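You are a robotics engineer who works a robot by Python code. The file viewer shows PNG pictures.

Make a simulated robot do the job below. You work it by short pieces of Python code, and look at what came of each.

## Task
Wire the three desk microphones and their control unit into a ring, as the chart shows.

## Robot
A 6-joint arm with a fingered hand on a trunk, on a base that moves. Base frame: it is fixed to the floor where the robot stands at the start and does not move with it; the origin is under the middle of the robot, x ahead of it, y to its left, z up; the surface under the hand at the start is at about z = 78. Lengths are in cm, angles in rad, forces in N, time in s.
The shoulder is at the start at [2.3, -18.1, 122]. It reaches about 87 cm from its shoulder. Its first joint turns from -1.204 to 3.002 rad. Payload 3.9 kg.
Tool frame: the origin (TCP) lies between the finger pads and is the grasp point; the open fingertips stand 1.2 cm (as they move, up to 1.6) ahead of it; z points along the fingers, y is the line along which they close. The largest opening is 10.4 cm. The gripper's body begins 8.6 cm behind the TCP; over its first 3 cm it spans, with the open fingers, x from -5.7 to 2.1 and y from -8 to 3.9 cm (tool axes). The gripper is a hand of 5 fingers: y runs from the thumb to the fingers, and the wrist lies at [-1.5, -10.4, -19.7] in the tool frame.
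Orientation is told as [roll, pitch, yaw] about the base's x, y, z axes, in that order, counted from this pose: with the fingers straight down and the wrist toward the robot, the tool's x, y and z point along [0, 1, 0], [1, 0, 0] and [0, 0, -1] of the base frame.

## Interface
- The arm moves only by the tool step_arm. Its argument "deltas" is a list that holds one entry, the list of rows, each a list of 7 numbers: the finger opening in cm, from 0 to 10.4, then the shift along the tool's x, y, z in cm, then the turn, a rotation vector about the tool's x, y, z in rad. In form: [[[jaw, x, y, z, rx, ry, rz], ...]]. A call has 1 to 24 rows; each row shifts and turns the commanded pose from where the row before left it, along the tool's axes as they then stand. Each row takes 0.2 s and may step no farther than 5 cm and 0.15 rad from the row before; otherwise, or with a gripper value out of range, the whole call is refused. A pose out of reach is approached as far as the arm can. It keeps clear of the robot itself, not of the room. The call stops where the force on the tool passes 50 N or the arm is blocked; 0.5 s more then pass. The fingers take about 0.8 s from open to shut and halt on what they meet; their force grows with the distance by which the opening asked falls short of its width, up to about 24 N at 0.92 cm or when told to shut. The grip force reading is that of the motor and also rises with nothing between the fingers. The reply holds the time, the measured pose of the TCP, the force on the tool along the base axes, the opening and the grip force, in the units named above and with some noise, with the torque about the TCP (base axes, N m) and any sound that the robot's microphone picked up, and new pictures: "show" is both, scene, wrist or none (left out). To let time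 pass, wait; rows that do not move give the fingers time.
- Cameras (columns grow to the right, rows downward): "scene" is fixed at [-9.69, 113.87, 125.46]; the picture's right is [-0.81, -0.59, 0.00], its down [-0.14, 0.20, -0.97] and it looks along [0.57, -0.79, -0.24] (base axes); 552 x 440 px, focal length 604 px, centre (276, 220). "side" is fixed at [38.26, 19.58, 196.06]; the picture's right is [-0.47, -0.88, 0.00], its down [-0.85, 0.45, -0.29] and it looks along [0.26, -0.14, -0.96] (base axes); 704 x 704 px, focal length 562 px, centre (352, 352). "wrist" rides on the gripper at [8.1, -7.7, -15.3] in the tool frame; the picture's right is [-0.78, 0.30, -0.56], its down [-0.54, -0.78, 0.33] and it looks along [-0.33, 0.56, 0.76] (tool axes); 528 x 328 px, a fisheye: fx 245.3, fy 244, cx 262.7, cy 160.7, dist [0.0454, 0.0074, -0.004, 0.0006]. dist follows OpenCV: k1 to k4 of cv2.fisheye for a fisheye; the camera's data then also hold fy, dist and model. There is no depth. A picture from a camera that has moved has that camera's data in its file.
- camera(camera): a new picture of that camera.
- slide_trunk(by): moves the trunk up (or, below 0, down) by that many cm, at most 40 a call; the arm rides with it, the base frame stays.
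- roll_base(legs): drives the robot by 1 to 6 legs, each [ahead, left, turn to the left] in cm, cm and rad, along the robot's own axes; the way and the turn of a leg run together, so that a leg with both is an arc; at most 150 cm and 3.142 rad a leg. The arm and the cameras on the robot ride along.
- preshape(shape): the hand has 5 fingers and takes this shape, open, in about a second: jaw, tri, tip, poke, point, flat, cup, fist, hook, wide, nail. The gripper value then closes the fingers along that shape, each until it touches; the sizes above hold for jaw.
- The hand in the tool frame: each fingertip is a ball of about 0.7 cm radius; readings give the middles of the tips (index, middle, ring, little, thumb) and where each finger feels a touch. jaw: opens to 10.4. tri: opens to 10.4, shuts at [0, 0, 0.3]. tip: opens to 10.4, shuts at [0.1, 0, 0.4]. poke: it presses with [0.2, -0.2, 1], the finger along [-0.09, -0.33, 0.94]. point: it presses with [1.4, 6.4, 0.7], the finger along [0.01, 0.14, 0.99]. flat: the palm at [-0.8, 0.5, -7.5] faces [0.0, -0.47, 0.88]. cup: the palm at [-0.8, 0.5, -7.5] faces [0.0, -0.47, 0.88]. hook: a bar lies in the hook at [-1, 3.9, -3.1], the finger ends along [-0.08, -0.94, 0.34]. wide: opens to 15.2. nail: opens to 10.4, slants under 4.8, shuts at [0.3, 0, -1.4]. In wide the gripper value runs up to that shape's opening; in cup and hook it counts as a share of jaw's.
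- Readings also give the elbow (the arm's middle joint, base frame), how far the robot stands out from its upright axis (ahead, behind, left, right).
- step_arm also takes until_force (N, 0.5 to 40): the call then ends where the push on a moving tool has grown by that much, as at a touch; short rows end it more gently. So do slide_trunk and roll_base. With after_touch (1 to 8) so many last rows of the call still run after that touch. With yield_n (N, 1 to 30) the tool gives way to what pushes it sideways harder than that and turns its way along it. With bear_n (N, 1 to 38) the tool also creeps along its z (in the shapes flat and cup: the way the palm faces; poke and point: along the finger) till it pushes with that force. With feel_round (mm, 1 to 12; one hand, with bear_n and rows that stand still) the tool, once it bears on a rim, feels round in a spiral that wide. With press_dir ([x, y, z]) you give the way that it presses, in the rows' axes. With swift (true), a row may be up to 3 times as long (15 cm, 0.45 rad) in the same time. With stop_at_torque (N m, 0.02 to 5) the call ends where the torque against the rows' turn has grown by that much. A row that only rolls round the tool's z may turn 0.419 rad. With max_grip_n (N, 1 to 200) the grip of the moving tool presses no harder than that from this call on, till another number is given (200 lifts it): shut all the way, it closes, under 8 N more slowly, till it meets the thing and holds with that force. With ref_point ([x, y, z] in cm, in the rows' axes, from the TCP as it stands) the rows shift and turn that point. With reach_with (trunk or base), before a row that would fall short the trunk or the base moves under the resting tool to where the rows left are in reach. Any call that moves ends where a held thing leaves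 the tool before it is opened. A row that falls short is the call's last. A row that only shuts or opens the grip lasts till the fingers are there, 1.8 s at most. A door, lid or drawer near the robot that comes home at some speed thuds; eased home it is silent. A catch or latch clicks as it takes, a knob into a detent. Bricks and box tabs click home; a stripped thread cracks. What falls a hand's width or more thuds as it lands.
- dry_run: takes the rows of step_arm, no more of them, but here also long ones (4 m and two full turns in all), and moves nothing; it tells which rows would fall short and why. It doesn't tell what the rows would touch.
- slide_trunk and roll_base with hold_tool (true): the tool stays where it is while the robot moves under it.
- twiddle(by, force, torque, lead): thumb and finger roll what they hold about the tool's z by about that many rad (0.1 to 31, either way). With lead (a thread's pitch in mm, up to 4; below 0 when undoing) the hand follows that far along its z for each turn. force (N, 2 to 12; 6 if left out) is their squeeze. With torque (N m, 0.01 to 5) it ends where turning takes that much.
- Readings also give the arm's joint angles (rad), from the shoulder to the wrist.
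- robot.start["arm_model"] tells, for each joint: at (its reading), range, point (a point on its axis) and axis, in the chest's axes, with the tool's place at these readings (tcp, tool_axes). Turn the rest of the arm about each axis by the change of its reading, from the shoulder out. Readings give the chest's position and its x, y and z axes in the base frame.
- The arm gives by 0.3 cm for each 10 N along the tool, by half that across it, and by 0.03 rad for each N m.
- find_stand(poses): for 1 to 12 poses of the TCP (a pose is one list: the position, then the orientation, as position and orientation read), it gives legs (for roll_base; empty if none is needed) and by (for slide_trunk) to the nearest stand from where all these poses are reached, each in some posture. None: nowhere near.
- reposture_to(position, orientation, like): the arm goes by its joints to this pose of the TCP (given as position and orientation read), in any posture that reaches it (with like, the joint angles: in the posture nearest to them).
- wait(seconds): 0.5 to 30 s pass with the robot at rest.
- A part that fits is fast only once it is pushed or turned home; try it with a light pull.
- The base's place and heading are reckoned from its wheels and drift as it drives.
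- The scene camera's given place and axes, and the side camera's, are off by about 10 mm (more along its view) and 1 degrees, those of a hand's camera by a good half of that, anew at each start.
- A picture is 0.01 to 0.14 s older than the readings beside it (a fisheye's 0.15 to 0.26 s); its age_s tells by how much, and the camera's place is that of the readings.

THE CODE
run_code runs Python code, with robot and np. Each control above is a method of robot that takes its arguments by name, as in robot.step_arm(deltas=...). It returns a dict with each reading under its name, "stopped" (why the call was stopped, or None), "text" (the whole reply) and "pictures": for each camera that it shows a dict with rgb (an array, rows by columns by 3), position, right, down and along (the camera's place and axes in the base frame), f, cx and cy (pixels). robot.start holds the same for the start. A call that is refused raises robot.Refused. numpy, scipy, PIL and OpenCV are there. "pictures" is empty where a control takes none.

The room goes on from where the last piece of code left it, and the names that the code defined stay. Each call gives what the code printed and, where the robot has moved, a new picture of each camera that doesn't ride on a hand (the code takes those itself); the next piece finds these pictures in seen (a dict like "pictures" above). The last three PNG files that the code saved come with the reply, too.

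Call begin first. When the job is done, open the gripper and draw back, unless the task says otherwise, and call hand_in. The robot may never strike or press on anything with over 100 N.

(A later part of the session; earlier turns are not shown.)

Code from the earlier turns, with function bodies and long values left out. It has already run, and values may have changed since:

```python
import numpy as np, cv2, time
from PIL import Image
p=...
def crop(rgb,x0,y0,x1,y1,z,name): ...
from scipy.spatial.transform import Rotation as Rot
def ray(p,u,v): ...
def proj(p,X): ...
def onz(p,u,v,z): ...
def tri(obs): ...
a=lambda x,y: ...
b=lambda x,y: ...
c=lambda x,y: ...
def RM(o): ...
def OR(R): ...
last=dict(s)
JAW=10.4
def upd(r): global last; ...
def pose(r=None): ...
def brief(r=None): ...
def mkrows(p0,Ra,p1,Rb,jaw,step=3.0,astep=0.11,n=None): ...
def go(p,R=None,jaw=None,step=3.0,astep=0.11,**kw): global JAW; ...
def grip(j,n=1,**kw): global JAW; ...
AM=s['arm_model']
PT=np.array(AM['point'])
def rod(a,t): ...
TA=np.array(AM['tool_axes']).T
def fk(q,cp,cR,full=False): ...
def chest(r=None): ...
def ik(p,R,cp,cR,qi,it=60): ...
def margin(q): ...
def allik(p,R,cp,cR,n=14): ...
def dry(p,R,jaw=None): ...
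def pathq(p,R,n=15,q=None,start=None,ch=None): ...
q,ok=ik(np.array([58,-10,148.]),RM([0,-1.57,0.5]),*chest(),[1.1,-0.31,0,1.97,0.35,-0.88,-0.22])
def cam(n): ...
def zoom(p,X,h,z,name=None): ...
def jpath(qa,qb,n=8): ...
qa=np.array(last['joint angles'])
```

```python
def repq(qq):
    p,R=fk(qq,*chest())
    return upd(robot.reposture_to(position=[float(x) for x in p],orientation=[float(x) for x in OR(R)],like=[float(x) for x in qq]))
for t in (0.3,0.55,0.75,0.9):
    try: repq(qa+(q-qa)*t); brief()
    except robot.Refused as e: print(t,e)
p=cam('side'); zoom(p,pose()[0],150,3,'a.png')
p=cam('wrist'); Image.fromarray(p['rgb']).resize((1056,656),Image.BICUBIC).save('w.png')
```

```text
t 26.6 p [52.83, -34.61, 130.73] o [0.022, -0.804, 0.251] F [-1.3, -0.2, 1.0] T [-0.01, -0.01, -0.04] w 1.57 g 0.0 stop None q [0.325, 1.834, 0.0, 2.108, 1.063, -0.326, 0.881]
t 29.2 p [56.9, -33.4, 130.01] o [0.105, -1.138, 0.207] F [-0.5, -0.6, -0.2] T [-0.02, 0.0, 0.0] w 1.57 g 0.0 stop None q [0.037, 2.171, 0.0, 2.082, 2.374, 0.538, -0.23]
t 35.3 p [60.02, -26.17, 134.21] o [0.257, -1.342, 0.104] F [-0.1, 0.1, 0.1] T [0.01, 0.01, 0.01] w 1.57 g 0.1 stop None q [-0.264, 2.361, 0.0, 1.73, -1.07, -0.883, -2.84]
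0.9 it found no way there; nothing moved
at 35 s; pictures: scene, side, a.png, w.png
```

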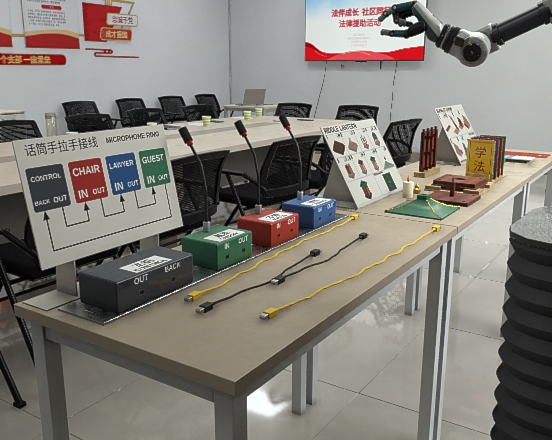

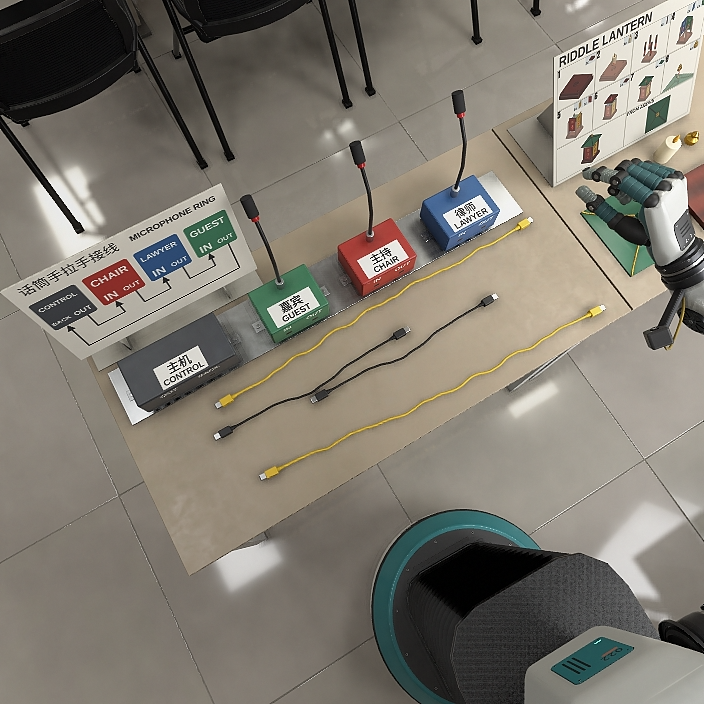

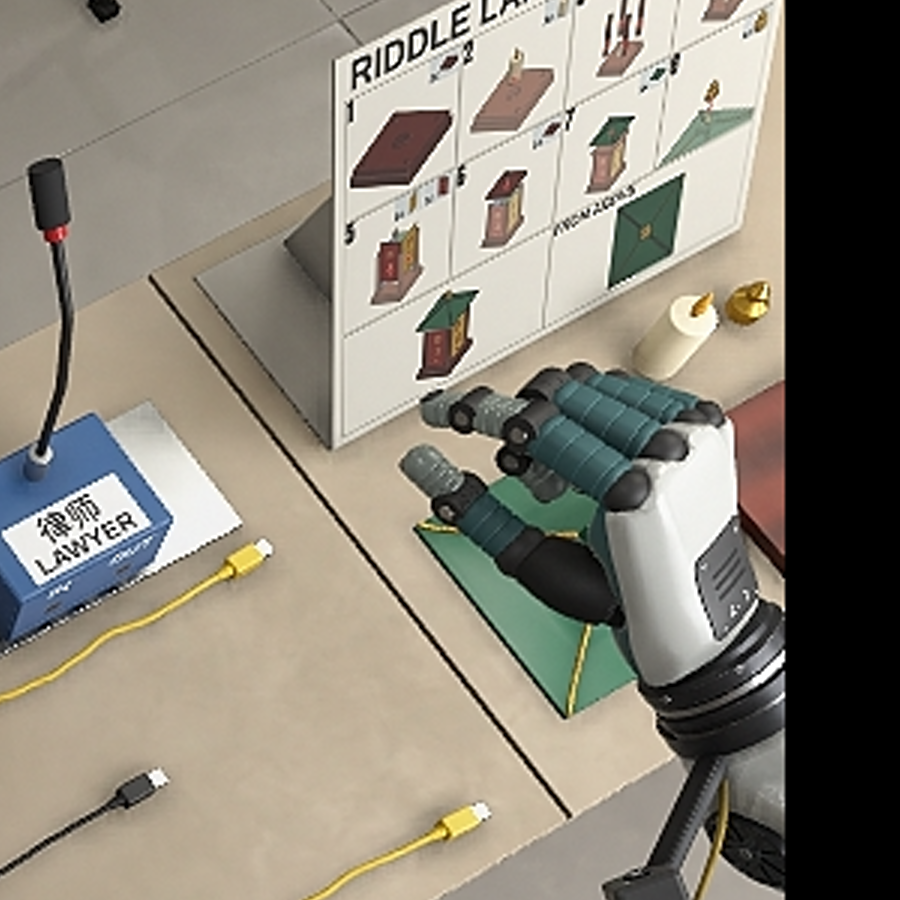

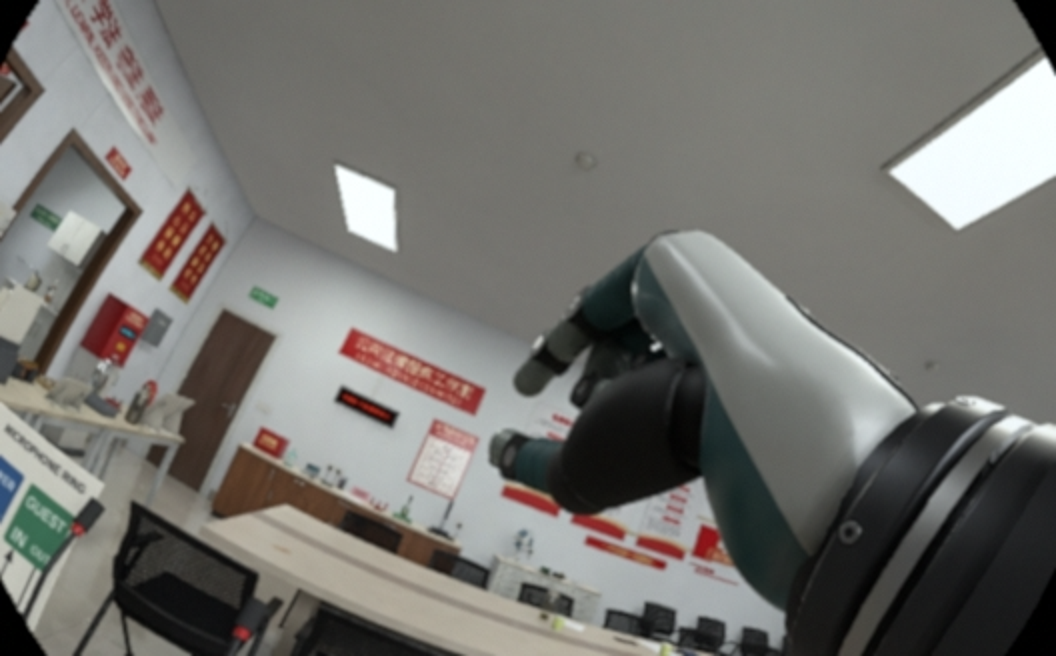

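```python
print(last['text'])
print(fk(np.array(last['joint angles']),*chest())[0])
for X,o in (([58,-10,144],[0,-1.55,0.5]),([55,-10,95],[0,0,1.57]),([55,-20,90],[0,0,0.8]),([55,-20,90],[0,0,0])):
    print(X,o,dry(X,o)['text'])
    print(robot.find_stand(poses=[X+o])['text'])
```

```text
clock: 35.3
position: [60.02, -26.17, 134.21]
orientation: [0.257, -1.342, 0.104]
contact_force: [-0.1, 0.1, 0.1]
wrist_torque: [0.01, 0.01, 0.01]
gripper_width: 1.57
gripper_force: 0.1
shape: tip
fingertips: [[0.08, 1.47, 0.49], [-0.87, -0.4, -4.72], [-2.51, -0.78, -5.49], [-3.67, -0.85, -6.19], [0.03, -1.63, 0.37]]
joint angles: [-0.264, 2.361, 0.0, 1.73, -1.07, -0.883, -2.84]
elbow: [13.16, -41.38, 141.02]
trunk travel left (down, up): [-30.2, 15.5]
robot x, y, heading: [0.11, 0.0, 0.002]
stands out: [61.8, 28.4, 28.4, 48.9]
chest position: [-1.12, -0.4, 119.62]
chest axes: [[0.9979, 0.0002, -0.0654], [0.0, 1.0, 0.0034], [0.0654, -0.0034, 0.9979]]
[ 60.024 -25.611 134.24 ]
[58, -10, 144] [0, -1.55, 0.5] would fall short: row 6, 7, 8, 9, 10, 11, 12 (row 6: joint 2 at its end (1 is at the shoulder); short by 0.9 cm and 0.017 rad; another posture of the arm reaches the last pose; with reach_with the robot looks for a place from which the rows are in reach)
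fingertips at the last pose, as now bent (base frame): [[58.3, -9.7, 145.5], [54.2, -13.1, 143.7], [54.3, -14.9, 143.3], [54.3, -16.2, 143.3], [58.2, -9.9, 142.4]]
legs: []
by: 0.0
[55, -10, 95] [0, 0, 1.57] would fall short: row 5, 6, 7, 8, 9, 10, 11, 12 (row 5: joint 2 at its end (1 is at the shoulder); short by 0.8 cm and 0.035 rad; another posture of the arm reaches the last pose; with reach_with the robot looks for a place from which the rows are in reach)
fingertips at the last pose, as now bent (base frame): [[54.9, -8.5, 94.6], [55.9, -10.4, 99.7], [57.5, -10.8, 100.5], [58.7, -10.8, 101.2], [55.1, -11.6, 94.7]]
legs: [[0.0, 0.0, 0.262]]
by: 0.0
[55, -20, 90] [0, 0, 0.8] would fall short: row 8, 9, 10, 11, 12 (row 8: joint 2 at its end (1 is at the shoulder); short by 2.0 cm and 0.07 rad; another posture of the arm reaches the last pose; with reach_with the robot looks for a place from which the rows are in reach)
fingertips at the last pose, as now bent (base frame): [[56.0, -18.9, 89.6], [55.4, -21.0, 94.7], [56.3, -22.4, 95.5], [57.1, -23.2, 96.2], [53.9, -21.2, 89.7]]
legs: []
by: 0.0
[55, -20, 90] [0, 0, 0] would fall short: row 3, 4, 5, 7, 10, 11, 12 (row 3: joint 6 at its end (1 is at the shoulder); short by 2.4 cm and 0.07 rad; another posture of the arm reaches the last pose; with reach_with the robot looks for a place from which the rows are in reach)
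fingertips at the last pose, as now bent (base frame): [[56.6, -20.0, 89.6], [54.7, -21.0, 94.7], [54.3, -22.6, 95.5], [54.3, -23.8, 96.2], [53.5, -20.1, 89.7]]
legs: []
by: 0.0
at 35 s; pictures: scene, side
```

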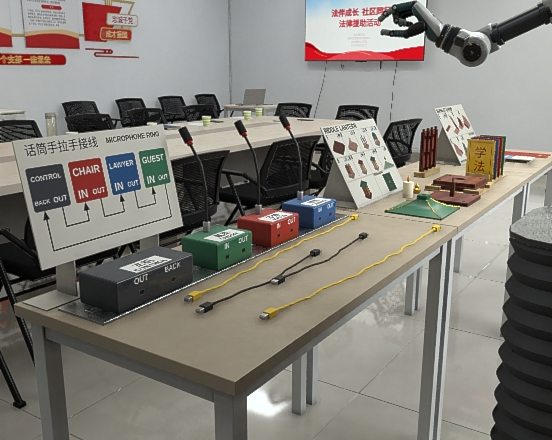

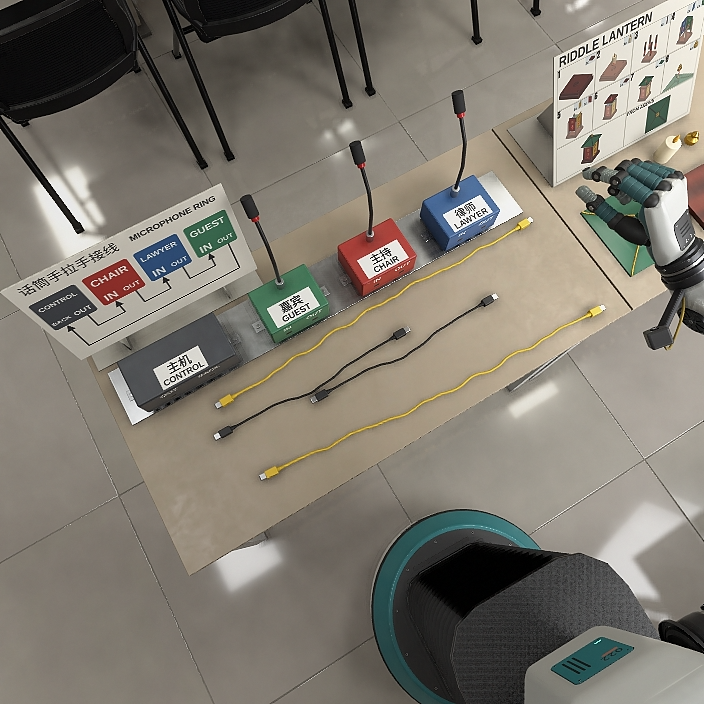

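```python
Z=np.array([0,0,1.])
def GR(phi,lam,sgn=-1):
    n=np.array([np.cos(phi),np.sin(phi),0]); z=-Z*np.cos(lam)+n*np.sin(lam); x=sgn*(n*np.cos(lam)+Z*np.sin(lam))
    return np.stack([x,np.cross(z,x),z],1)
def chest_at(bx,by,h,cz):
    d=cz-122; pit=0.048-0.0073*d; cx=-1.8-0.25*d
    Rz=Rot.from_euler('z',h).as_matrix()
    return np.array([bx,by,0])+Rz@np.array([cx,-0.5,cz]),Rz@Rot.from_euler('y',pit).as_matrix()
# closed-form-like fast IK: wrist centre first, then the wrist
WT=TA.T@(PT[5]-np.array(AM['tcp'])); print('wrist in tool',WT)
SEEDS={'up':[0,2.1,0,1.5,1.2,-0.9,0.8],'upF':[0,2.1,0,1.5,-1.9,0.9,-2.3],'upF2':[0,2.1,0,1.5,2,0.9,0],'dn':[0.5,0.4,0,1.5,0.5,-1.4,-0.5],'dnF':[0.5,0.4,0,1.5,-2.2,1.4,1.8]}
t0=time.time()
def scan(X,R,ch):
    out=[]
    for k,sd in SEEDS.items():
        q,ok=ik(np.array(X,float),R,*ch,sd,25)
        if ok and not any(np.abs(q-o).max()<0.1 for o in out): out.append(q)
    return out
for sgn,lam in((-1,0.15),(-1,0.55),(1,0.1)):
  for name,X,phi in(('ins',[76,0,83.5],0),('pickL',[65,0,81],np.pi/2),('pickR',[65,0,81],-np.pi/2)):
    res=[]
    for h in np.radians([-30,0,30,60,90]):
      for by in(-45,-30,-15,0,15,30,45):
        for cz in(112,130):
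            for q in scan(X,GR(phi,lam,sgn),chest_at(18,by,h,cz)): res.append((round(float(margin(q)),2),int(round(np.degrees(h))),by,cz,q.round(1)))
    res.sort(key=lambda r:-r[0]); print(sgn,lam,name,len(res))
    for r_ in res[:6]: print('    ',r_)
print(time.time()-t0)
```

```text
wrist in tool [ -1.504 -10.447 -19.719]
-1 0.15 ins 45
     (1.16, 90, -45, 130, array([ 0.2,  0.8,  0. ,  1.2,  0.8, -0.8, -0.3]))
     (0.87, 60, -15, 130, array([-0. ,  0.9,  0. ,  1.3, -1.8,  0.8,  2.1]))
     (0.82, 60, -15, 130, array([-0.1,  0.8,  0. ,  1.7,  0.9, -0.9, -0.6]))
     (0.8, 30, 15, 130, array([ 0.2,  0.8,  0. ,  1. , -1.7,  1.2,  1.5]))
     (0.79, 30, 30, 130, array([ 0. ,  1. ,  0. ,  1.2,  1.7, -1.2, -1.6]))
     (0.78, 30, 0, 130, array([ 0.4,  0.5,  0. ,  1.1, -2.1,  1.2,  1.7]))
-1 0.15 pickL 22
     (0.62, 90, -30, 130, array([-0.1,  1. ,  0. ,  1.4,  1.7, -1.4, -1.9]))
     (0.54, 90, -30, 130, array([-0. ,  0.9,  0. ,  0.9, -1.5,  1.5,  0.8]))
     (0.48, 60, -15, 112, array([-0.7,  2. ,  0. ,  1.7, -0.5,  1. ,  0.6]))
     (0.46, 60, 0, 130, array([-0.3,  1. ,  0. ,  1.7,  1.6, -1.5, -2.1]))
     (0.45, 30, 15, 112, array([-0.7,  2.1,  0. ,  1.6, -0.6,  1.3,  0.3]))
     (0.4, 60, 0, 130, array([-0.2,  0.9,  0. ,  1.2, -1.6,  1.6,  0.6]))
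-1 0.15 pickR 31
     (0.91, 0, 45, 130, array([ 0.1,  0.5,  0. ,  1.5,  0.4, -0.9, -0.1]))
     (0.59, 30, 15, 130, array([-0.3,  0.3,  0. ,  1.9, -0.3, -1.2,  0.6]))
     (0.52, 0, 30, 130, array([ 0.1,  0.1,  0. ,  1.6, -0. , -1.1, -0. ]))
     (0.49, 60, 0, 130, array([-0.5,  0.4,  0. ,  2. , -0.3, -1.4,  1.2]))
     (0.49, 90, -45, 130, array([ 0.5,  0.3,  0. ,  1. , -0.4, -1.5,  1.4]))
     (0.47, 0, 45, 112, array([-0. ,  1.2,  0. ,  2. ,  0.7, -1.1,  0.5]))
-1 0.55 ins 50
     (1.02, 90, -45, 130, array([ 0.1,  0.6,  0. ,  1.3,  0.1, -0.8, -0.1]))
     (1.01, 30, 15, 130, array([-0.1,  0.8,  0. ,  1.3, -1.5,  0.7,  1.3]))
     (0.8, 30, 30, 130, array([-0.4,  1. ,  0. ,  1.1, -0.9,  0.8,  0.7]))
     (0.78, 30, 15, 130, array([-0.2,  0.8,  0. ,  1.7,  1.1, -0.7, -1.3]))
     (0.76, 30, 0, 130, array([ 0.1,  0.5,  0. ,  1.4, -2.1,  0.8,  1.6]))
     (0.71, 60, -15, 130, array([-0.2,  0.6,  0. ,  1.8,  0.3, -0.8, -0.5]))
-1 0.55 pickL 32
     (0.79, 90, -45, 112, array([ 0. ,  1.2,  0. ,  1.3, -1. ,  1.2,  0.8]))
     (0.77, 90, -30, 130, array([-0.4,  1. ,  0. ,  1.1, -1. ,  1.1,  0.4]))
     (0.67, 90, -45, 130, array([ 0.3,  0.7,  0. ,  1. ,  1.5, -1.3, -2.3]))
     (0.66, 60, 0, 130, array([-0.5,  1. ,  0. ,  1.2, -1.1,  1.3,  0.2]))
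     (0.59, 90, -30, 130, array([-0.5,  1.2,  0. ,  1.5,  2.2, -0.9, -2.4]))
     (0.57, 90, -45, 112, array([-0.6,  1.7,  0. ,  1.4, -0.2,  0.9,  0.4]))
-1 0.55 pickR 26
     (0.71, 0, 45, 130, array([ 0.1,  0.3,  0. ,  1.4, -0.2, -0.9, -0. ]))
     (0.69, 30, 30, 130, array([-0.4,  0.5,  0. ,  1.8, -0.4, -1.2,  0.7]))
     (0.46, 0, 45, 112, array([ 0.2,  0.6,  0. ,  2.1,  0.1, -1.4,  0. ]))
     (0.42, 30, 15, 130, array([-0.2,  0. ,  0. ,  1.7, -0.7, -1.3,  0.5]))
     (0.4, 60, 15, 130, array([-0.7,  0.6,  0. ,  2. , -0.3, -1.6,  1.3]))
     (0.37, 60, 0, 130, array([-0.2,  0.2,  0. ,  1.8, -0.7, -1.6,  0.9]))
1 0.1 ins 25
     (0.61, 30, 30, 112, array([-0.4,  1.9,  0. ,  1.7, -1.8,  1.4, -0.7]))
     (0.53, 30, 45, 130, array([-0. ,  0.8,  0. ,  1.2,  0.2, -1.5,  2. ]))
     (0.44, 60, 15, 130, array([-0.5,  1.3,  0. ,  1.5, -2.2,  1.6, -0.5]))
     (0.41, 90, -30, 112, array([-0.6,  2. ,  0. ,  1.2, -1.2,  1.6, -0.2]))
     (0.35, 0, 45, 130, array([ 0.9,  0.2,  0. ,  0.4, -0.6, -1.1,  1.7]))
     (0.35, 60, 0, 112, array([-0.3,  1.9,  0. ,  1.7, -1.6,  1.7, -0.2]))
1 0.1 pickL 38
     (1.02, 0, 45, 130, array([ 0.1,  0.6,  0. ,  1.4,  0.8, -0.9, -0.1]))
     (0.67, 0, 30, 130, array([ 0.1,  0.3,  0. ,  1.6,  0.4, -1.1,  0. ]))
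     (0.6, 90, -45, 130, array([ 0.3,  0.3,  0. ,  1.2, -0.4, -1.4,  1.6]))
     (0.54, 30, 15, 130, array([-0.4,  0.4,  0. ,  2. ,  0. , -1. ,  0.8]))
     (0.5, 90, -30, 130, array([-0.3,  0.5,  0. ,  1.8, -0.2, -1.5,  1.7]))
     (0.48, 60, -15, 130, array([-0.2,  0.1,  0. ,  1.8, -0.4, -1.3,  1.2]))
1 0.1 pickR 16
     (0.53, 90, -15, 130, array([-0.6,  1.2,  0. ,  1.2, -1.1,  1.3,  0.9]))
     (0.5, 60, 15, 130, array([-0.7,  1.2,  0. ,  1.3, -1.4,  1.4,  0.6]))
     (0.42, 90, -15, 130, array([-0.7,  1.4,  0. ,  1.6,  2.1, -1.1, -2. ]))
     (0.37, 60, 15, 130, array([-0.8,  1.4,  0. ,  1.7,  1.9, -1.2, -2.2]))
     (0.33, 60, -15, 112, array([-0.8,  2.2,  0. ,  1.6, -0.3,  1.1,  0.7]))
     (0.3, 90, -30, 130, array([ 0.2,  0.8,  0. ,  0.7, -1.8,  1.7,  0.9]))
68.53371119499207
at 35 s; pictures: none, as the robot has not moved
```

```python
r=upd(robot.preshape(shape='tri')); grip(1.6,2)
for o in ([0.257,-1.342,0.104],):
    pass
p0,Ra=pose()
for ang in(-0.6,0.6):
    print(ang,pathq(p0,Ra@Rot.from_rotvec([0,0,ang]).as_matrix()))
D=cam('side'); S=cam('scene')
print('view dir in tool', Ra.T@(p0-D['position'])/np.linalg.norm(p0-D['position']),Ra.T@(p0-S['position'])/np.linalg.norm(p0-S['position']))
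HG=[(dict(last),D,S)]
zoom(D,p0+Ra@[-1,0,-4],70,7,'a.png'); zoom(S,p0+Ra@[-1,0,-4],40,10,'b.png');
```

```text
-0.6 (True, np.float64(0.15), array([-0.3 ,  2.42,  0.  ,  1.47, -1.61, -0.98, -2.77]))
0.6 (True, np.float64(0.14), array([-0.22,  2.39,  0.  ,  1.96, -0.46, -0.9 , -2.83]))
view dir in tool [-0.676 -0.704  0.219] [-0.988  0.136  0.08 ]
at 38 s; pictures: scene, side, a.png, b.png
```

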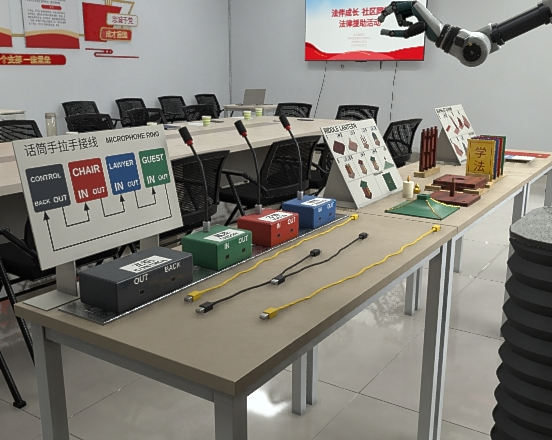

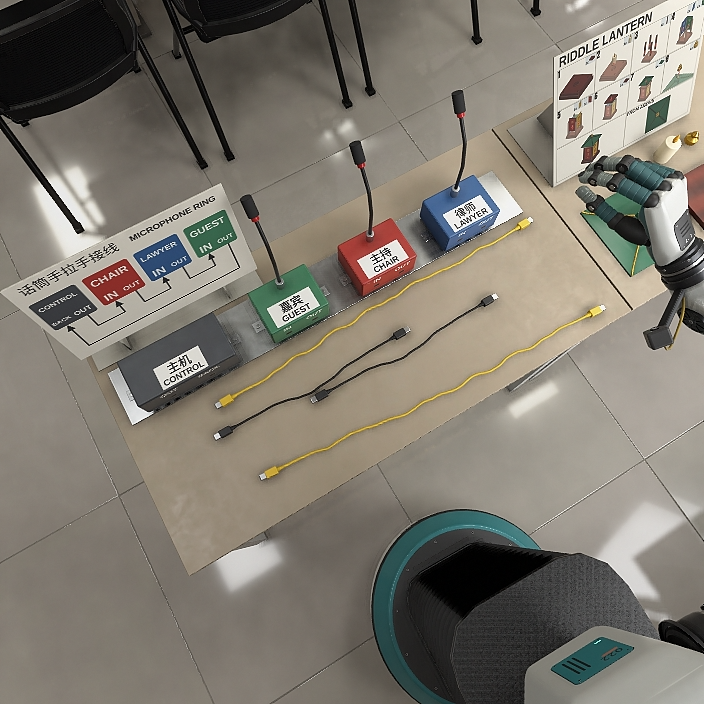

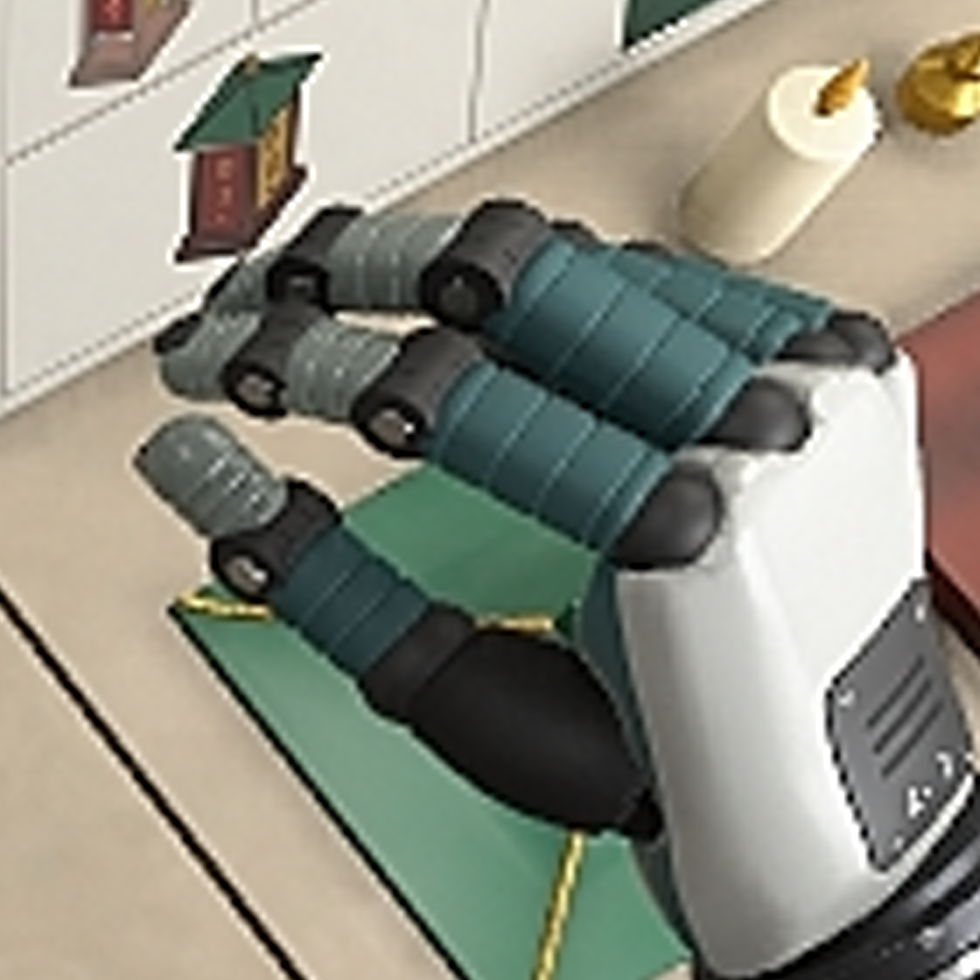

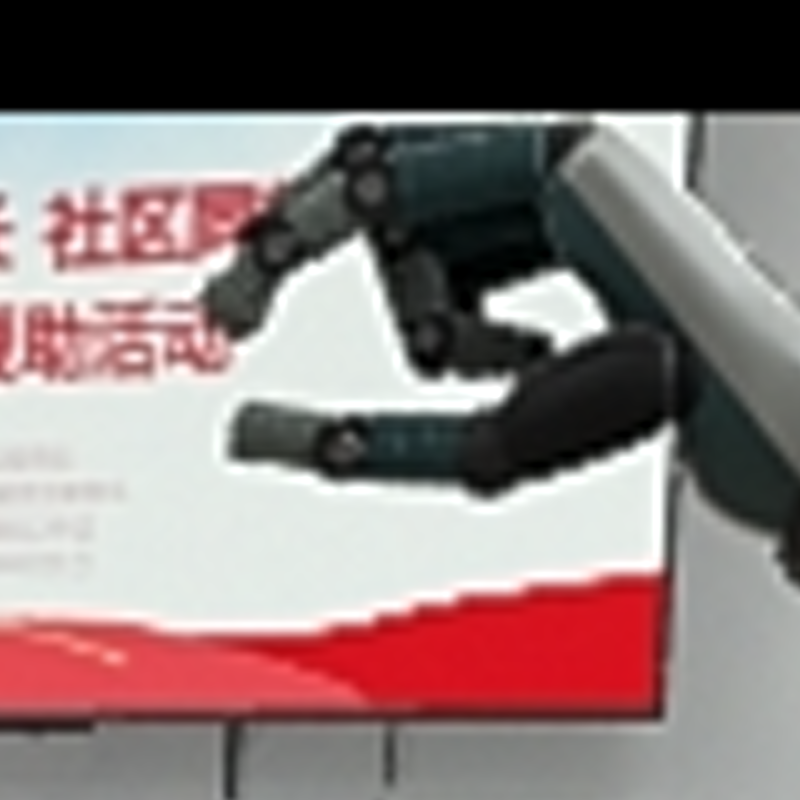

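```python
r=upd(robot.preshape(shape='tip')); grip(4,2)
r=upd(robot.slide_trunk(by=12)); brief(); print(chest())
X=[55,-30,112];o=[0,-0.4,0.3]
for q in allik(np.array(X,float),RM(o),*chest(),n=20): print('    ',q.round(2))
print(pathq(X,o))
```

```text
t 42.7 p [59.94, -26.24, 146.1] o [0.25, -1.342, 0.111] F [0.7, -0.7, 0.2] T [0.01, 0.01, 0.0] w 3.88 g 0.1 stop None q [-0.386, 2.409, 0.0, 1.674, -1.056, -0.92, -2.8]
(array([ -2.71,  -0.45, 131.98]), array([[ 1.   ,  0.   ,  0.005],
       [ 0.   ,  1.   , -0.004],
       [-0.005,  0.004,  1.   ]]))
     [ 0.36  0.6   0.    2.04  0.74 -1.24  0.04]
     [-0.67  2.56  0.    2.02  2.51  0.5  -0.18]
     [ 0.39  0.86  0.    1.7  -2.04  1.01  2.94]
     [-0.69  2.37  0.    1.67 -1.49 -0.29 -2.61]
(True, np.float64(0.16), array([-0.69,  2.37,  0.  ,  1.67, -1.49, -0.29, -2.61]))
at 43 s; pictures: scene, side
```

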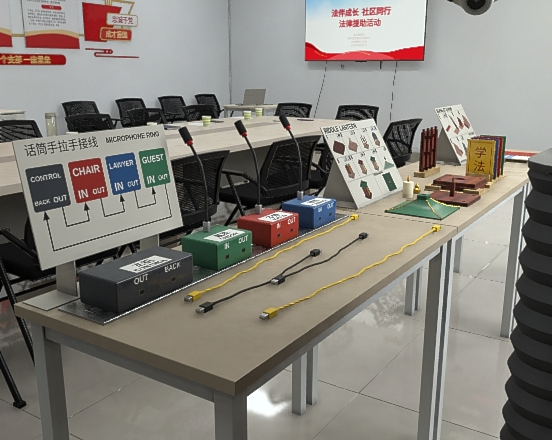

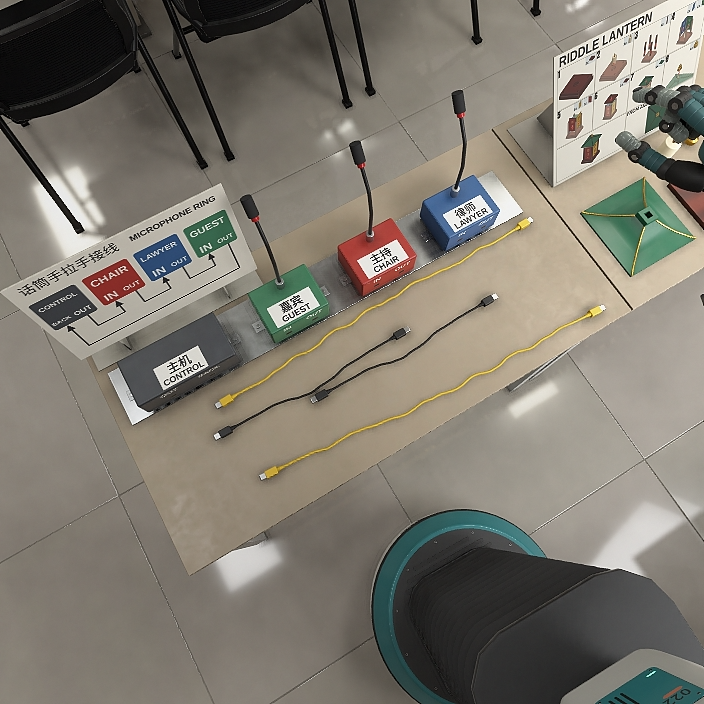

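```python
r=go([55,-30,114],[0,-0.4,0.3]); brief()
try:
    r=upd(robot.reposture_to(position=[55,-25,108],orientation=[0,-0.2,0.2],like=[0.36,0.5,0,2.0,0.7,-1.3,0.0])); brief(); print(chest())
except robot.Refused as e: print(e)
```

```text
t 45.4 p [55.09, -30.01, 114.19] o [0.008, -0.403, 0.303] F [-0.6, 0.1, -0.3] T [-0.03, 0.03, -0.03] w 3.91 g 0.0 stop None q [-0.62, 2.393, 0.0, 1.688, -1.602, -0.248, -2.466]
    {"joints allow a turn about the tool's z of": [0.0, -0.698]}
t 47.2 p [54.92, -24.86, 108.09] o [0.026, -0.199, 0.172] F [-0.4, -0.6, 0.5] T [0.0, 0.03, -0.03] w 3.91 g 0.0 stop None q [-0.798, 2.564, 0.0, 1.745, -0.82, -0.22, -3.021]
(array([ -2.64,  -0.4 , 132.04]), array([[ 1.   ,  0.   ,  0.005],
       [ 0.   ,  1.   , -0.003],
       [-0.005,  0.003,  1.   ]]))
at 47 s; pictures: scene, side
```

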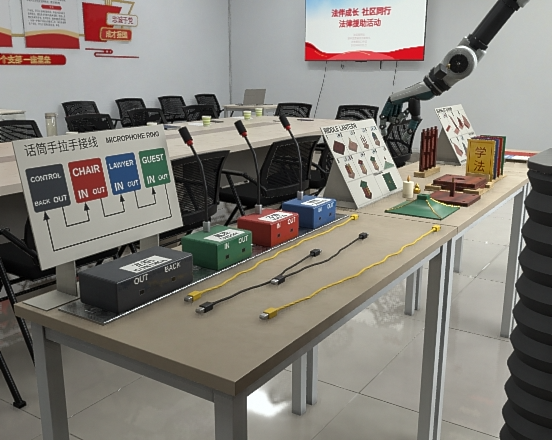

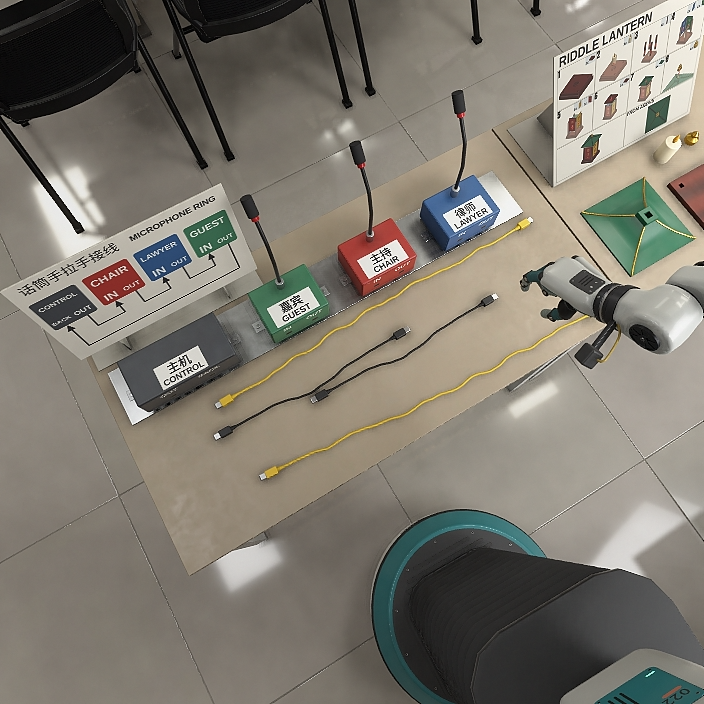

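```python
qa=np.array(last['joint angles'])
w1=np.array([-0.3,2.2,0,1.9,-0.8,-0.9,-2.7]); w2=np.array([-0.15,2.1,0,2.0,1.1,-1.0,0.7])
jpath(qa,w1,4); jpath(w1,w2,8); jpath(w2,np.array([0.6,0.3,0,2.0,0.6,-1.3,0.0]),8)
```

```text
0.0 [ 55. -25. 108.] [ 0.02 -0.2   0.17] elbow [ 23. -36. 149.] wrist [ 41. -29. 126.] cam [ 43. -19. 122.]
0.25 [ 58. -25. 117.] [ 0.19 -0.46  0.03] elbow [ 20. -39. 150.] wrist [ 40. -30. 129.] cam [ 44. -20. 128.]
0.5 [ 60. -25. 126.] [ 0.45 -0.7  -0.18] elbow [ 16. -41. 151.] wrist [ 39. -32. 133.] cam [ 43. -22. 135.]
0.75 [ 59. -26. 136.] [ 0.84 -0.87 -0.5 ] elbow [ 13. -43. 151.] wrist [ 38. -33. 136.] cam [ 41. -23. 141.]
1.0 [ 57. -28. 145.] [ 1.36 -0.93 -0.92] elbow [ 10. -45. 150.] wrist [ 36. -33. 138.] cam [ 38. -25. 146.]
0.0 [ 57. -28. 145.] [ 1.36 -0.93 -0.92] elbow [ 10. -45. 150.] wrist [ 36. -33. 138.] cam [ 38. -25. 146.]
0.12 [ 57. -32. 148.] [ 1.73 -0.38 -1.11] elbow [ 10. -45. 150.] wrist [ 36. -34. 140.] cam [ 38. -31. 150.]
0.25 [ 57. -37. 150.] [ 2.03  0.15 -1.11] elbow [  9. -45. 149.] wrist [ 37. -34. 141.] cam [ 38. -38. 151.]
0.38 [ 57. -43. 149.] [ 2.45  0.63 -0.96] elbow [  9. -46. 149.] wrist [ 37. -35. 142.] cam [ 38. -44. 148.]
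0.5 [ 55. -49. 147.] [-3.06  0.93 -0.47] elbow [  8. -46. 149.] wrist [ 37. -36. 143.] cam [ 37. -47. 143.]
0.62 [ 54. -53. 142.] [-2.11  0.84  0.15] elbow [  8. -46. 149.] wrist [ 38. -37. 144.] cam [ 36. -46. 138.]
0.75 [ 51. -55. 136.] [-1.5   0.52  0.33] elbow [  8. -46. 149.] wrist [ 38. -39. 144.] cam [ 37. -43. 134.]
0.88 [ 49. -54. 131.] [-1.03  0.2   0.22] elbow [  7. -46. 148.] wrist [ 38. -40. 144.] cam [ 38. -39. 133.]
1.0 [ 47. -51. 126.] [-0.58  0.02 -0.08] elbow [  7. -47. 148.] wrist [ 38. -41. 143.] cam [ 41. -36. 134.]
0.0 [ 47. -51. 126.] [-0.58  0.02 -0.08] elbow [  7. -47. 148.] wrist [ 38. -41. 143.] cam [ 41. -36. 134.]
0.12 [ 47. -52. 124.] [-0.47 -0.03 -0.06] elbow [  5. -50. 142.] wrist [ 36. -44. 141.] cam [ 39. -38. 133.]
0.25 [ 47. -52. 121.] [-0.37 -0.09 -0.03] elbow [  4. -51. 135.] wrist [ 35. -46. 139.] cam [ 39. -38. 132.]
0.38 [ 48. -50. 119.] [-0.27 -0.16  0.01] elbow [  5. -51. 128.] wrist [ 35. -46. 136.] cam [ 39. -38. 130.]
0.5 [ 50. -46. 117.] [-0.18 -0.24  0.05] elbow [  7. -49. 121.] wrist [ 36. -45. 134.] cam [ 39. -36. 128.]
0.62 [ 53. -42. 116.] [-0.1  -0.32  0.1 ] elbow [ 10. -45. 115.] wrist [ 37. -43. 131.] cam [ 40. -34. 127.]
0.75 [ 56. -36. 116.] [-0.02 -0.42  0.15] elbow [ 14. -41. 111.] wrist [ 39. -40. 130.] cam [ 41. -30. 127.]
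0.88 [ 58. -29. 118.] [ 0.04 -0.52  0.22] elbow [ 18. -35. 108.] wrist [ 40. -36. 130.] cam [ 43. -25. 128.]
1.0 [ 60. -22. 121.] [ 0.09 -0.62  0.29] elbow [ 22. -28. 108.] wrist [ 42. -31. 131.] cam [ 43. -20. 130.]
at 47 s; pictures: none, as the robot has not moved
```

```python
def follow(poses,**kw):
    p0,Ra=pose(); rows=[]
    for p1,Rb in poses:
        rows+=mkrows(p0,Ra,p1,Rb,JAW,3.5,0.13); p0,Ra=p1,Rb
    for i in range(0,len(rows),24):
        r=upd(robot.step_arm(deltas=[rows[i:i+24]],**kw))
        if r['stopped']: print('STOP',r['stopped']); break
    return r
def jgo(qb,n=None):
    qa=np.array(last['joint angles']); qb=np.array(qb,float); ch=chest()
    n=n or int(np.ceil(np.abs(qb-qa).max()/0.1))+1
    return follow([fk(qa+(qb-qa)*t,*ch) for t in np.linspace(0,1,n+1)[1:]])
jgo(w1); brief(); print(chest()[0])
jgo(w2); brief(); print(chest()[0])
```

```text
t 51.7 p [56.49, -28.18, 145.27] o [1.36, -0.933, -0.922] F [0.0, -0.8, 0.2] T [-0.01, 0.02, 0.02] w 3.91 g 0.0 stop None q [-0.297, 2.218, 0.0, 1.908, -0.787, -0.908, -2.705]
    {"joints allow a turn about the tool's z of": [1.571, -1.92]}
[ -2.83  -0.41 131.95]
t 67.8 p [46.73, -51.18, 125.66] o [-0.575, 0.018, -0.087] F [0.2, -0.2, 0.3] T [-0.02, -0.01, -0.05] w 3.91 g 0.1 stop None q [-0.157, 2.128, 0.0, 2.009, 1.11, -0.997, 0.724]
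    {"joints allow a turn about the tool's z of": [1.222, -1.222]}
[ -2.84  -0.43 131.94]
at 68 s; pictures: scene, side
```

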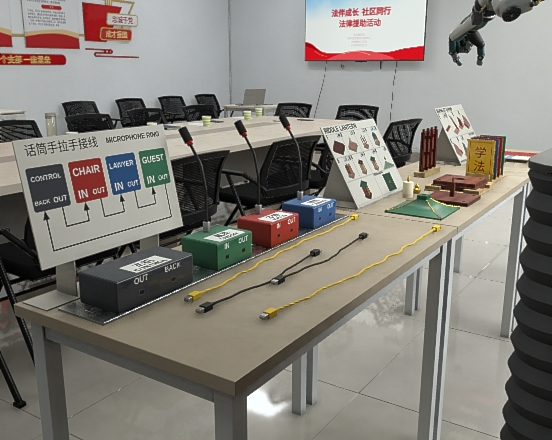

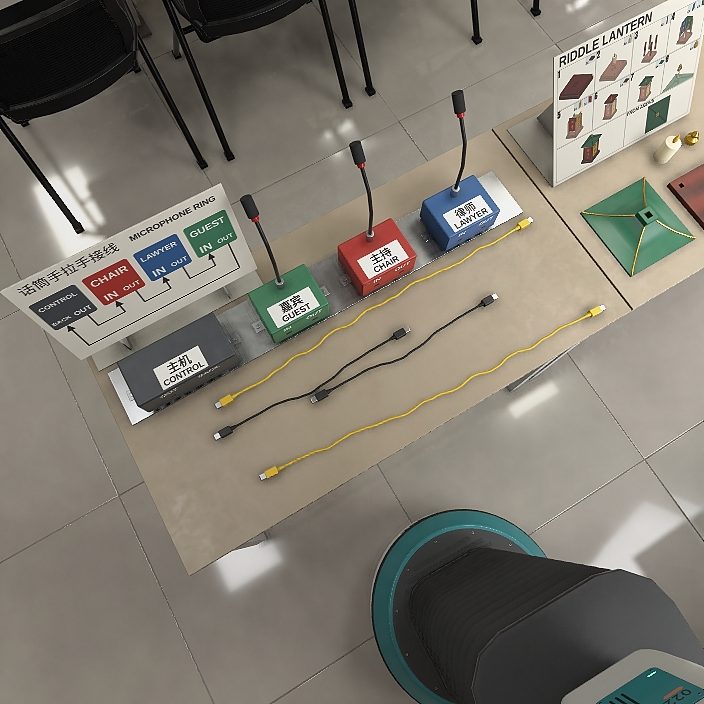

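```python
qb=np.array([0.45,0.25,0,2.0,0.6,-1.3,0.0]); jpath(np.array(last['joint angles']),qb,6)
try:
    repq(qb); brief(); print(chest()[0])
except robot.Refused as e: print(e)
```

```text
0.0 [ 47. -51. 126.] [-0.58  0.02 -0.09] elbow [  7. -46. 149.] wrist [ 37. -40. 143.] cam [ 41. -35. 134.]
0.17 [ 46. -52. 122.] [-0.43 -0.03 -0.05] elbow [  5. -50. 140.] wrist [ 36. -44. 140.] cam [ 39. -38. 132.]
0.33 [ 47. -50. 117.] [-0.29 -0.09 -0.01] elbow [  4. -51. 130.] wrist [ 35. -46. 135.] cam [ 38. -38. 128.]
0.5 [ 49. -46. 113.] [-0.15 -0.16  0.05] elbow [  6. -49. 120.] wrist [ 35. -45. 130.] cam [ 39. -36. 125.]
0.67 [ 52. -39. 110.] [-0.03 -0.26  0.11] elbow [  9. -44. 112.] wrist [ 37. -42. 127.] cam [ 40. -32. 123.]
0.83 [ 55. -30. 110.] [ 0.09 -0.37  0.18] elbow [ 13. -36. 107.] wrist [ 39. -36. 124.] cam [ 41. -26. 122.]
1.0 [ 58. -20. 113.] [ 0.19 -0.49  0.26] elbow [ 18. -26. 104.] wrist [ 42. -30. 124.] cam [ 42. -19. 123.]
it found no way there; nothing moved
at 68 s; pictures: scene, side
```

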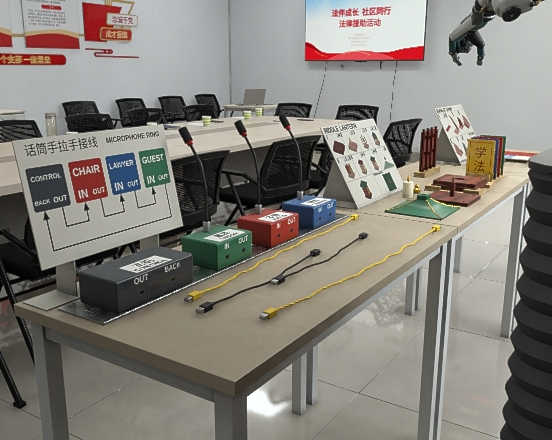

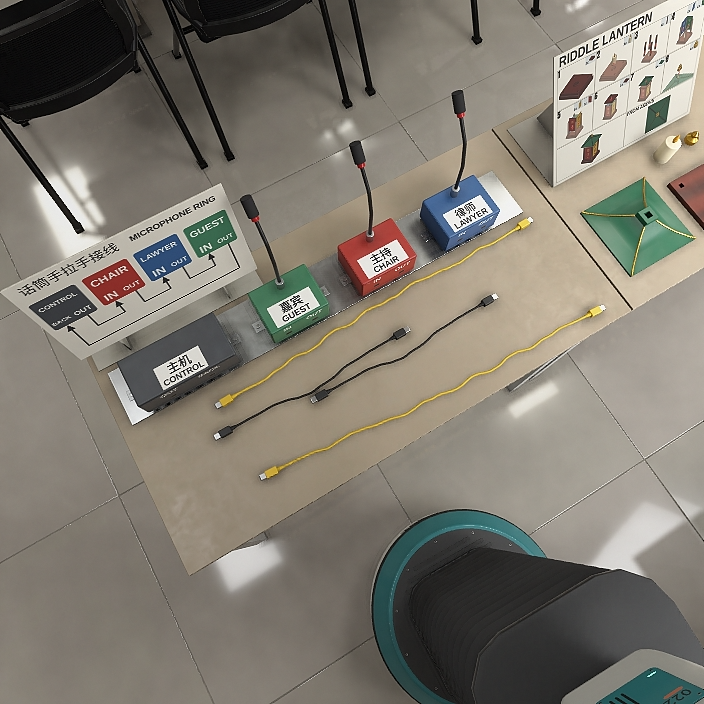

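```python
def dryposes(poses):
    p0,Ra=pose(); rows=[]
    for p1,Rb in poses:
        rows+=mkrows(p0,Ra,p1,Rb,JAW,n=1); p0,Ra=p1,Rb
    return robot.dry_run(deltas=[rows])
qa=np.array(last['joint angles'])
for qb in (np.array([0.45,0.25,0,2.0,0.6,-1.3,0.0]),np.array([0.7,0.3,0,1.4,0.6,-1.3,0.0]),np.array([0.2,0.7,0,1.4,0.8,-0.9,0.0])):
    r=dryposes([fk(qa+(qb-qa)*t,*chest()) for t in np.linspace(0,1,25)[1:]]); print(fk(qb,*chest())[0],r['text'])
print({k:v for k,v in r.items() if k!='text'})
for X,o in (([55,-15,100],[0,0,0]),([55,-25,90],[0,0,0]),([55,-35,85],[0,0,0]),([55,0,95],[0,0,0.8])):
    print(X,o,robot.find_stand(poses=[X+o])['text'].replace('\n',' '), [q.round(2) for q in scan(X,RM(o),chest())])
```

```text
[ 57.838 -19.903 112.54 ] every row is in reach
fingertips at the last pose, as now bent (base frame): [[60.2, -19.3, 113.4], [55.9, -22.3, 116.2], [55.8, -24.1, 116.5], [55.8, -25.4, 116.9], [55.5, -20.6, 110.9]]
[ 64.854 -28.227 104.473] every row is in reach
fingertips at the last pose, as now bent (base frame): [[67.6, -28.0, 104.5], [63.9, -30.6, 108.5], [63.6, -32.4, 108.8], [63.6, -33.6, 109.1], [62.1, -28.4, 103.7]]
[ 50.812 -48.388  88.325] every row is in reach
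fingertips at the last pose, as now bent (base frame): [[53.6, -48.8, 88.1], [49.9, -49.9, 92.8], [49.4, -51.5, 93.4], [49.1, -52.7, 93.9], [48.1, -48.2, 87.7]]
{'stopped': None, 'every row is in reach': '', 'fingertips at the last pose, as now bent (base frame)': [[53.6, -48.8, 88.1], [49.9, -49.9, 92.8], [49.4, -51.5, 93.4], [49.1, -52.7, 93.9], [48.1, -48.2, 87.7]], 'pictures': {}}
[55, -15, 100] [0, 0, 0] legs: [[0.0, 7.5, 0.0]] by: 0.0 [array([ 0.47, -0.25,  0.  ,  1.72, -0.24, -1.54, -0.04])]
[55, -25, 90] [0, 0, 0] legs: [] by: 0.0 [array([ 0.35,  0.06,  0.  ,  1.58,  0.06, -1.28,  0.  ])]
[55, -35, 85] [0, 0, 0] legs: [] by: -10.0 [array([ 0.35,  0.3 ,  0.  ,  1.37,  0.32, -1.08, -0.07]), array([ 0.36,  0.53,  0.  ,  1.16, -2.49,  0.94,  2.89])]
[55, 0, 95] [0, 0, 0.8] legs: [] by: 0.0 [array([ 0.52, -0.4 ,  0.  ,  1.47,  0.05, -1.5 , -0.68]), array([ 0.53, -0.1 ,  0.  ,  1.38, -2.79,  1.43,  2.41])]
at 68 s; pictures: scene, side
```

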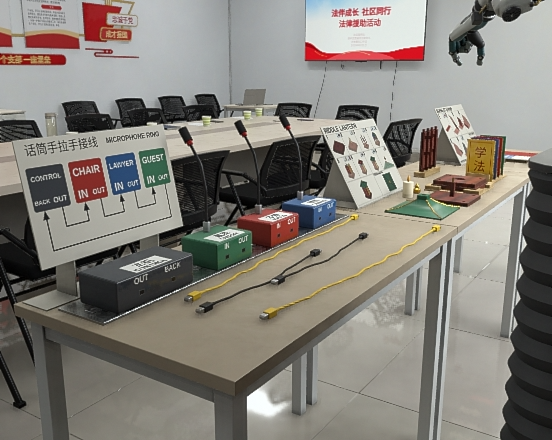

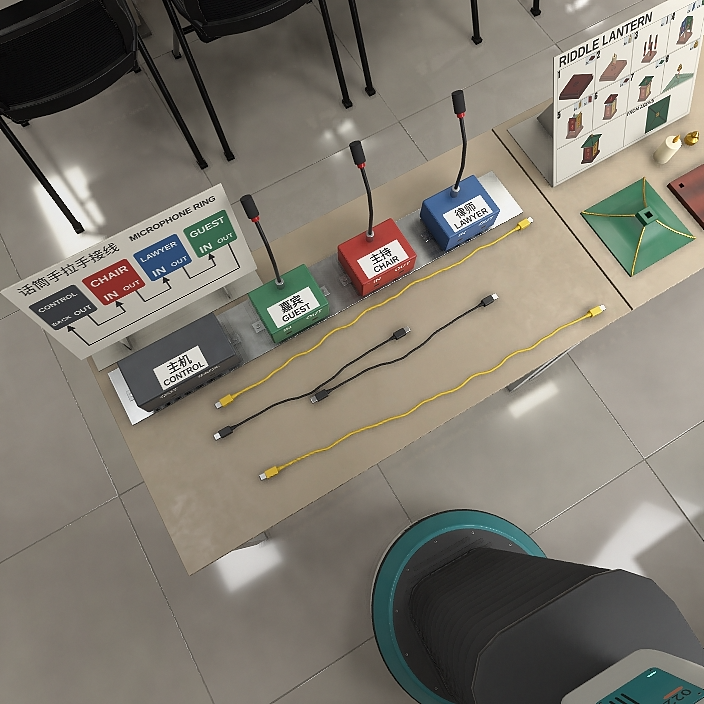

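```python
qb=np.array([0.7,0.3,0,1.5,0.6,-1.3,0.0]); jpath(np.array(last['joint angles']),qb,6)
jgo(qb,24); brief(); print(chest()[0],last['elbow'])
```

```text
0.0 [ 47. -51. 126.] [-0.58  0.02 -0.09] elbow [  7. -46. 149.] wrist [ 37. -40. 143.] cam [ 41. -35. 134.]
0.17 [ 47. -55. 125.] [-0.44 -0.09 -0.13] elbow [  4. -50. 140.] wrist [ 36. -47. 142.] cam [ 40. -40. 134.]
0.33 [ 47. -57. 121.] [-0.29 -0.16 -0.18] elbow [  4. -51. 131.] wrist [ 35. -51. 138.] cam [ 40. -44. 132.]
0.5 [ 50. -56. 116.] [-0.13 -0.2  -0.19] elbow [  7. -49. 122.] wrist [ 36. -52. 133.] cam [ 42. -44. 128.]
0.67 [ 54. -51. 111.] [ 0.03 -0.21 -0.16] elbow [ 12. -44. 115.] wrist [ 40. -50. 128.] cam [ 45. -41. 124.]
0.83 [ 60. -41. 108.] [ 0.16 -0.23 -0.06] elbow [ 18. -37. 110.] wrist [ 45. -45. 124.] cam [ 49. -35. 122.]
1.0 [ 65. -27. 108.] [ 0.26 -0.27  0.09] elbow [ 24. -28. 110.] wrist [ 51. -35. 124.] cam [ 53. -25. 123.]
t 74.4 p [65.14, -27.29, 108.27] o [0.258, -0.271, 0.1] F [0.3, -0.2, 0.8] T [0.03, 0.0, 0.05] w 3.91 g 0.1 stop None q [0.696, 0.293, 0.0, 1.517, 0.593, -1.307, -0.002]
    {"joints allow a turn about the tool's z of": [2.269, -1.222]}
[ -2.7   -0.4  132.02] [23.48, -27.57, 109.51]
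at 74 s; pictures: scene, side
```

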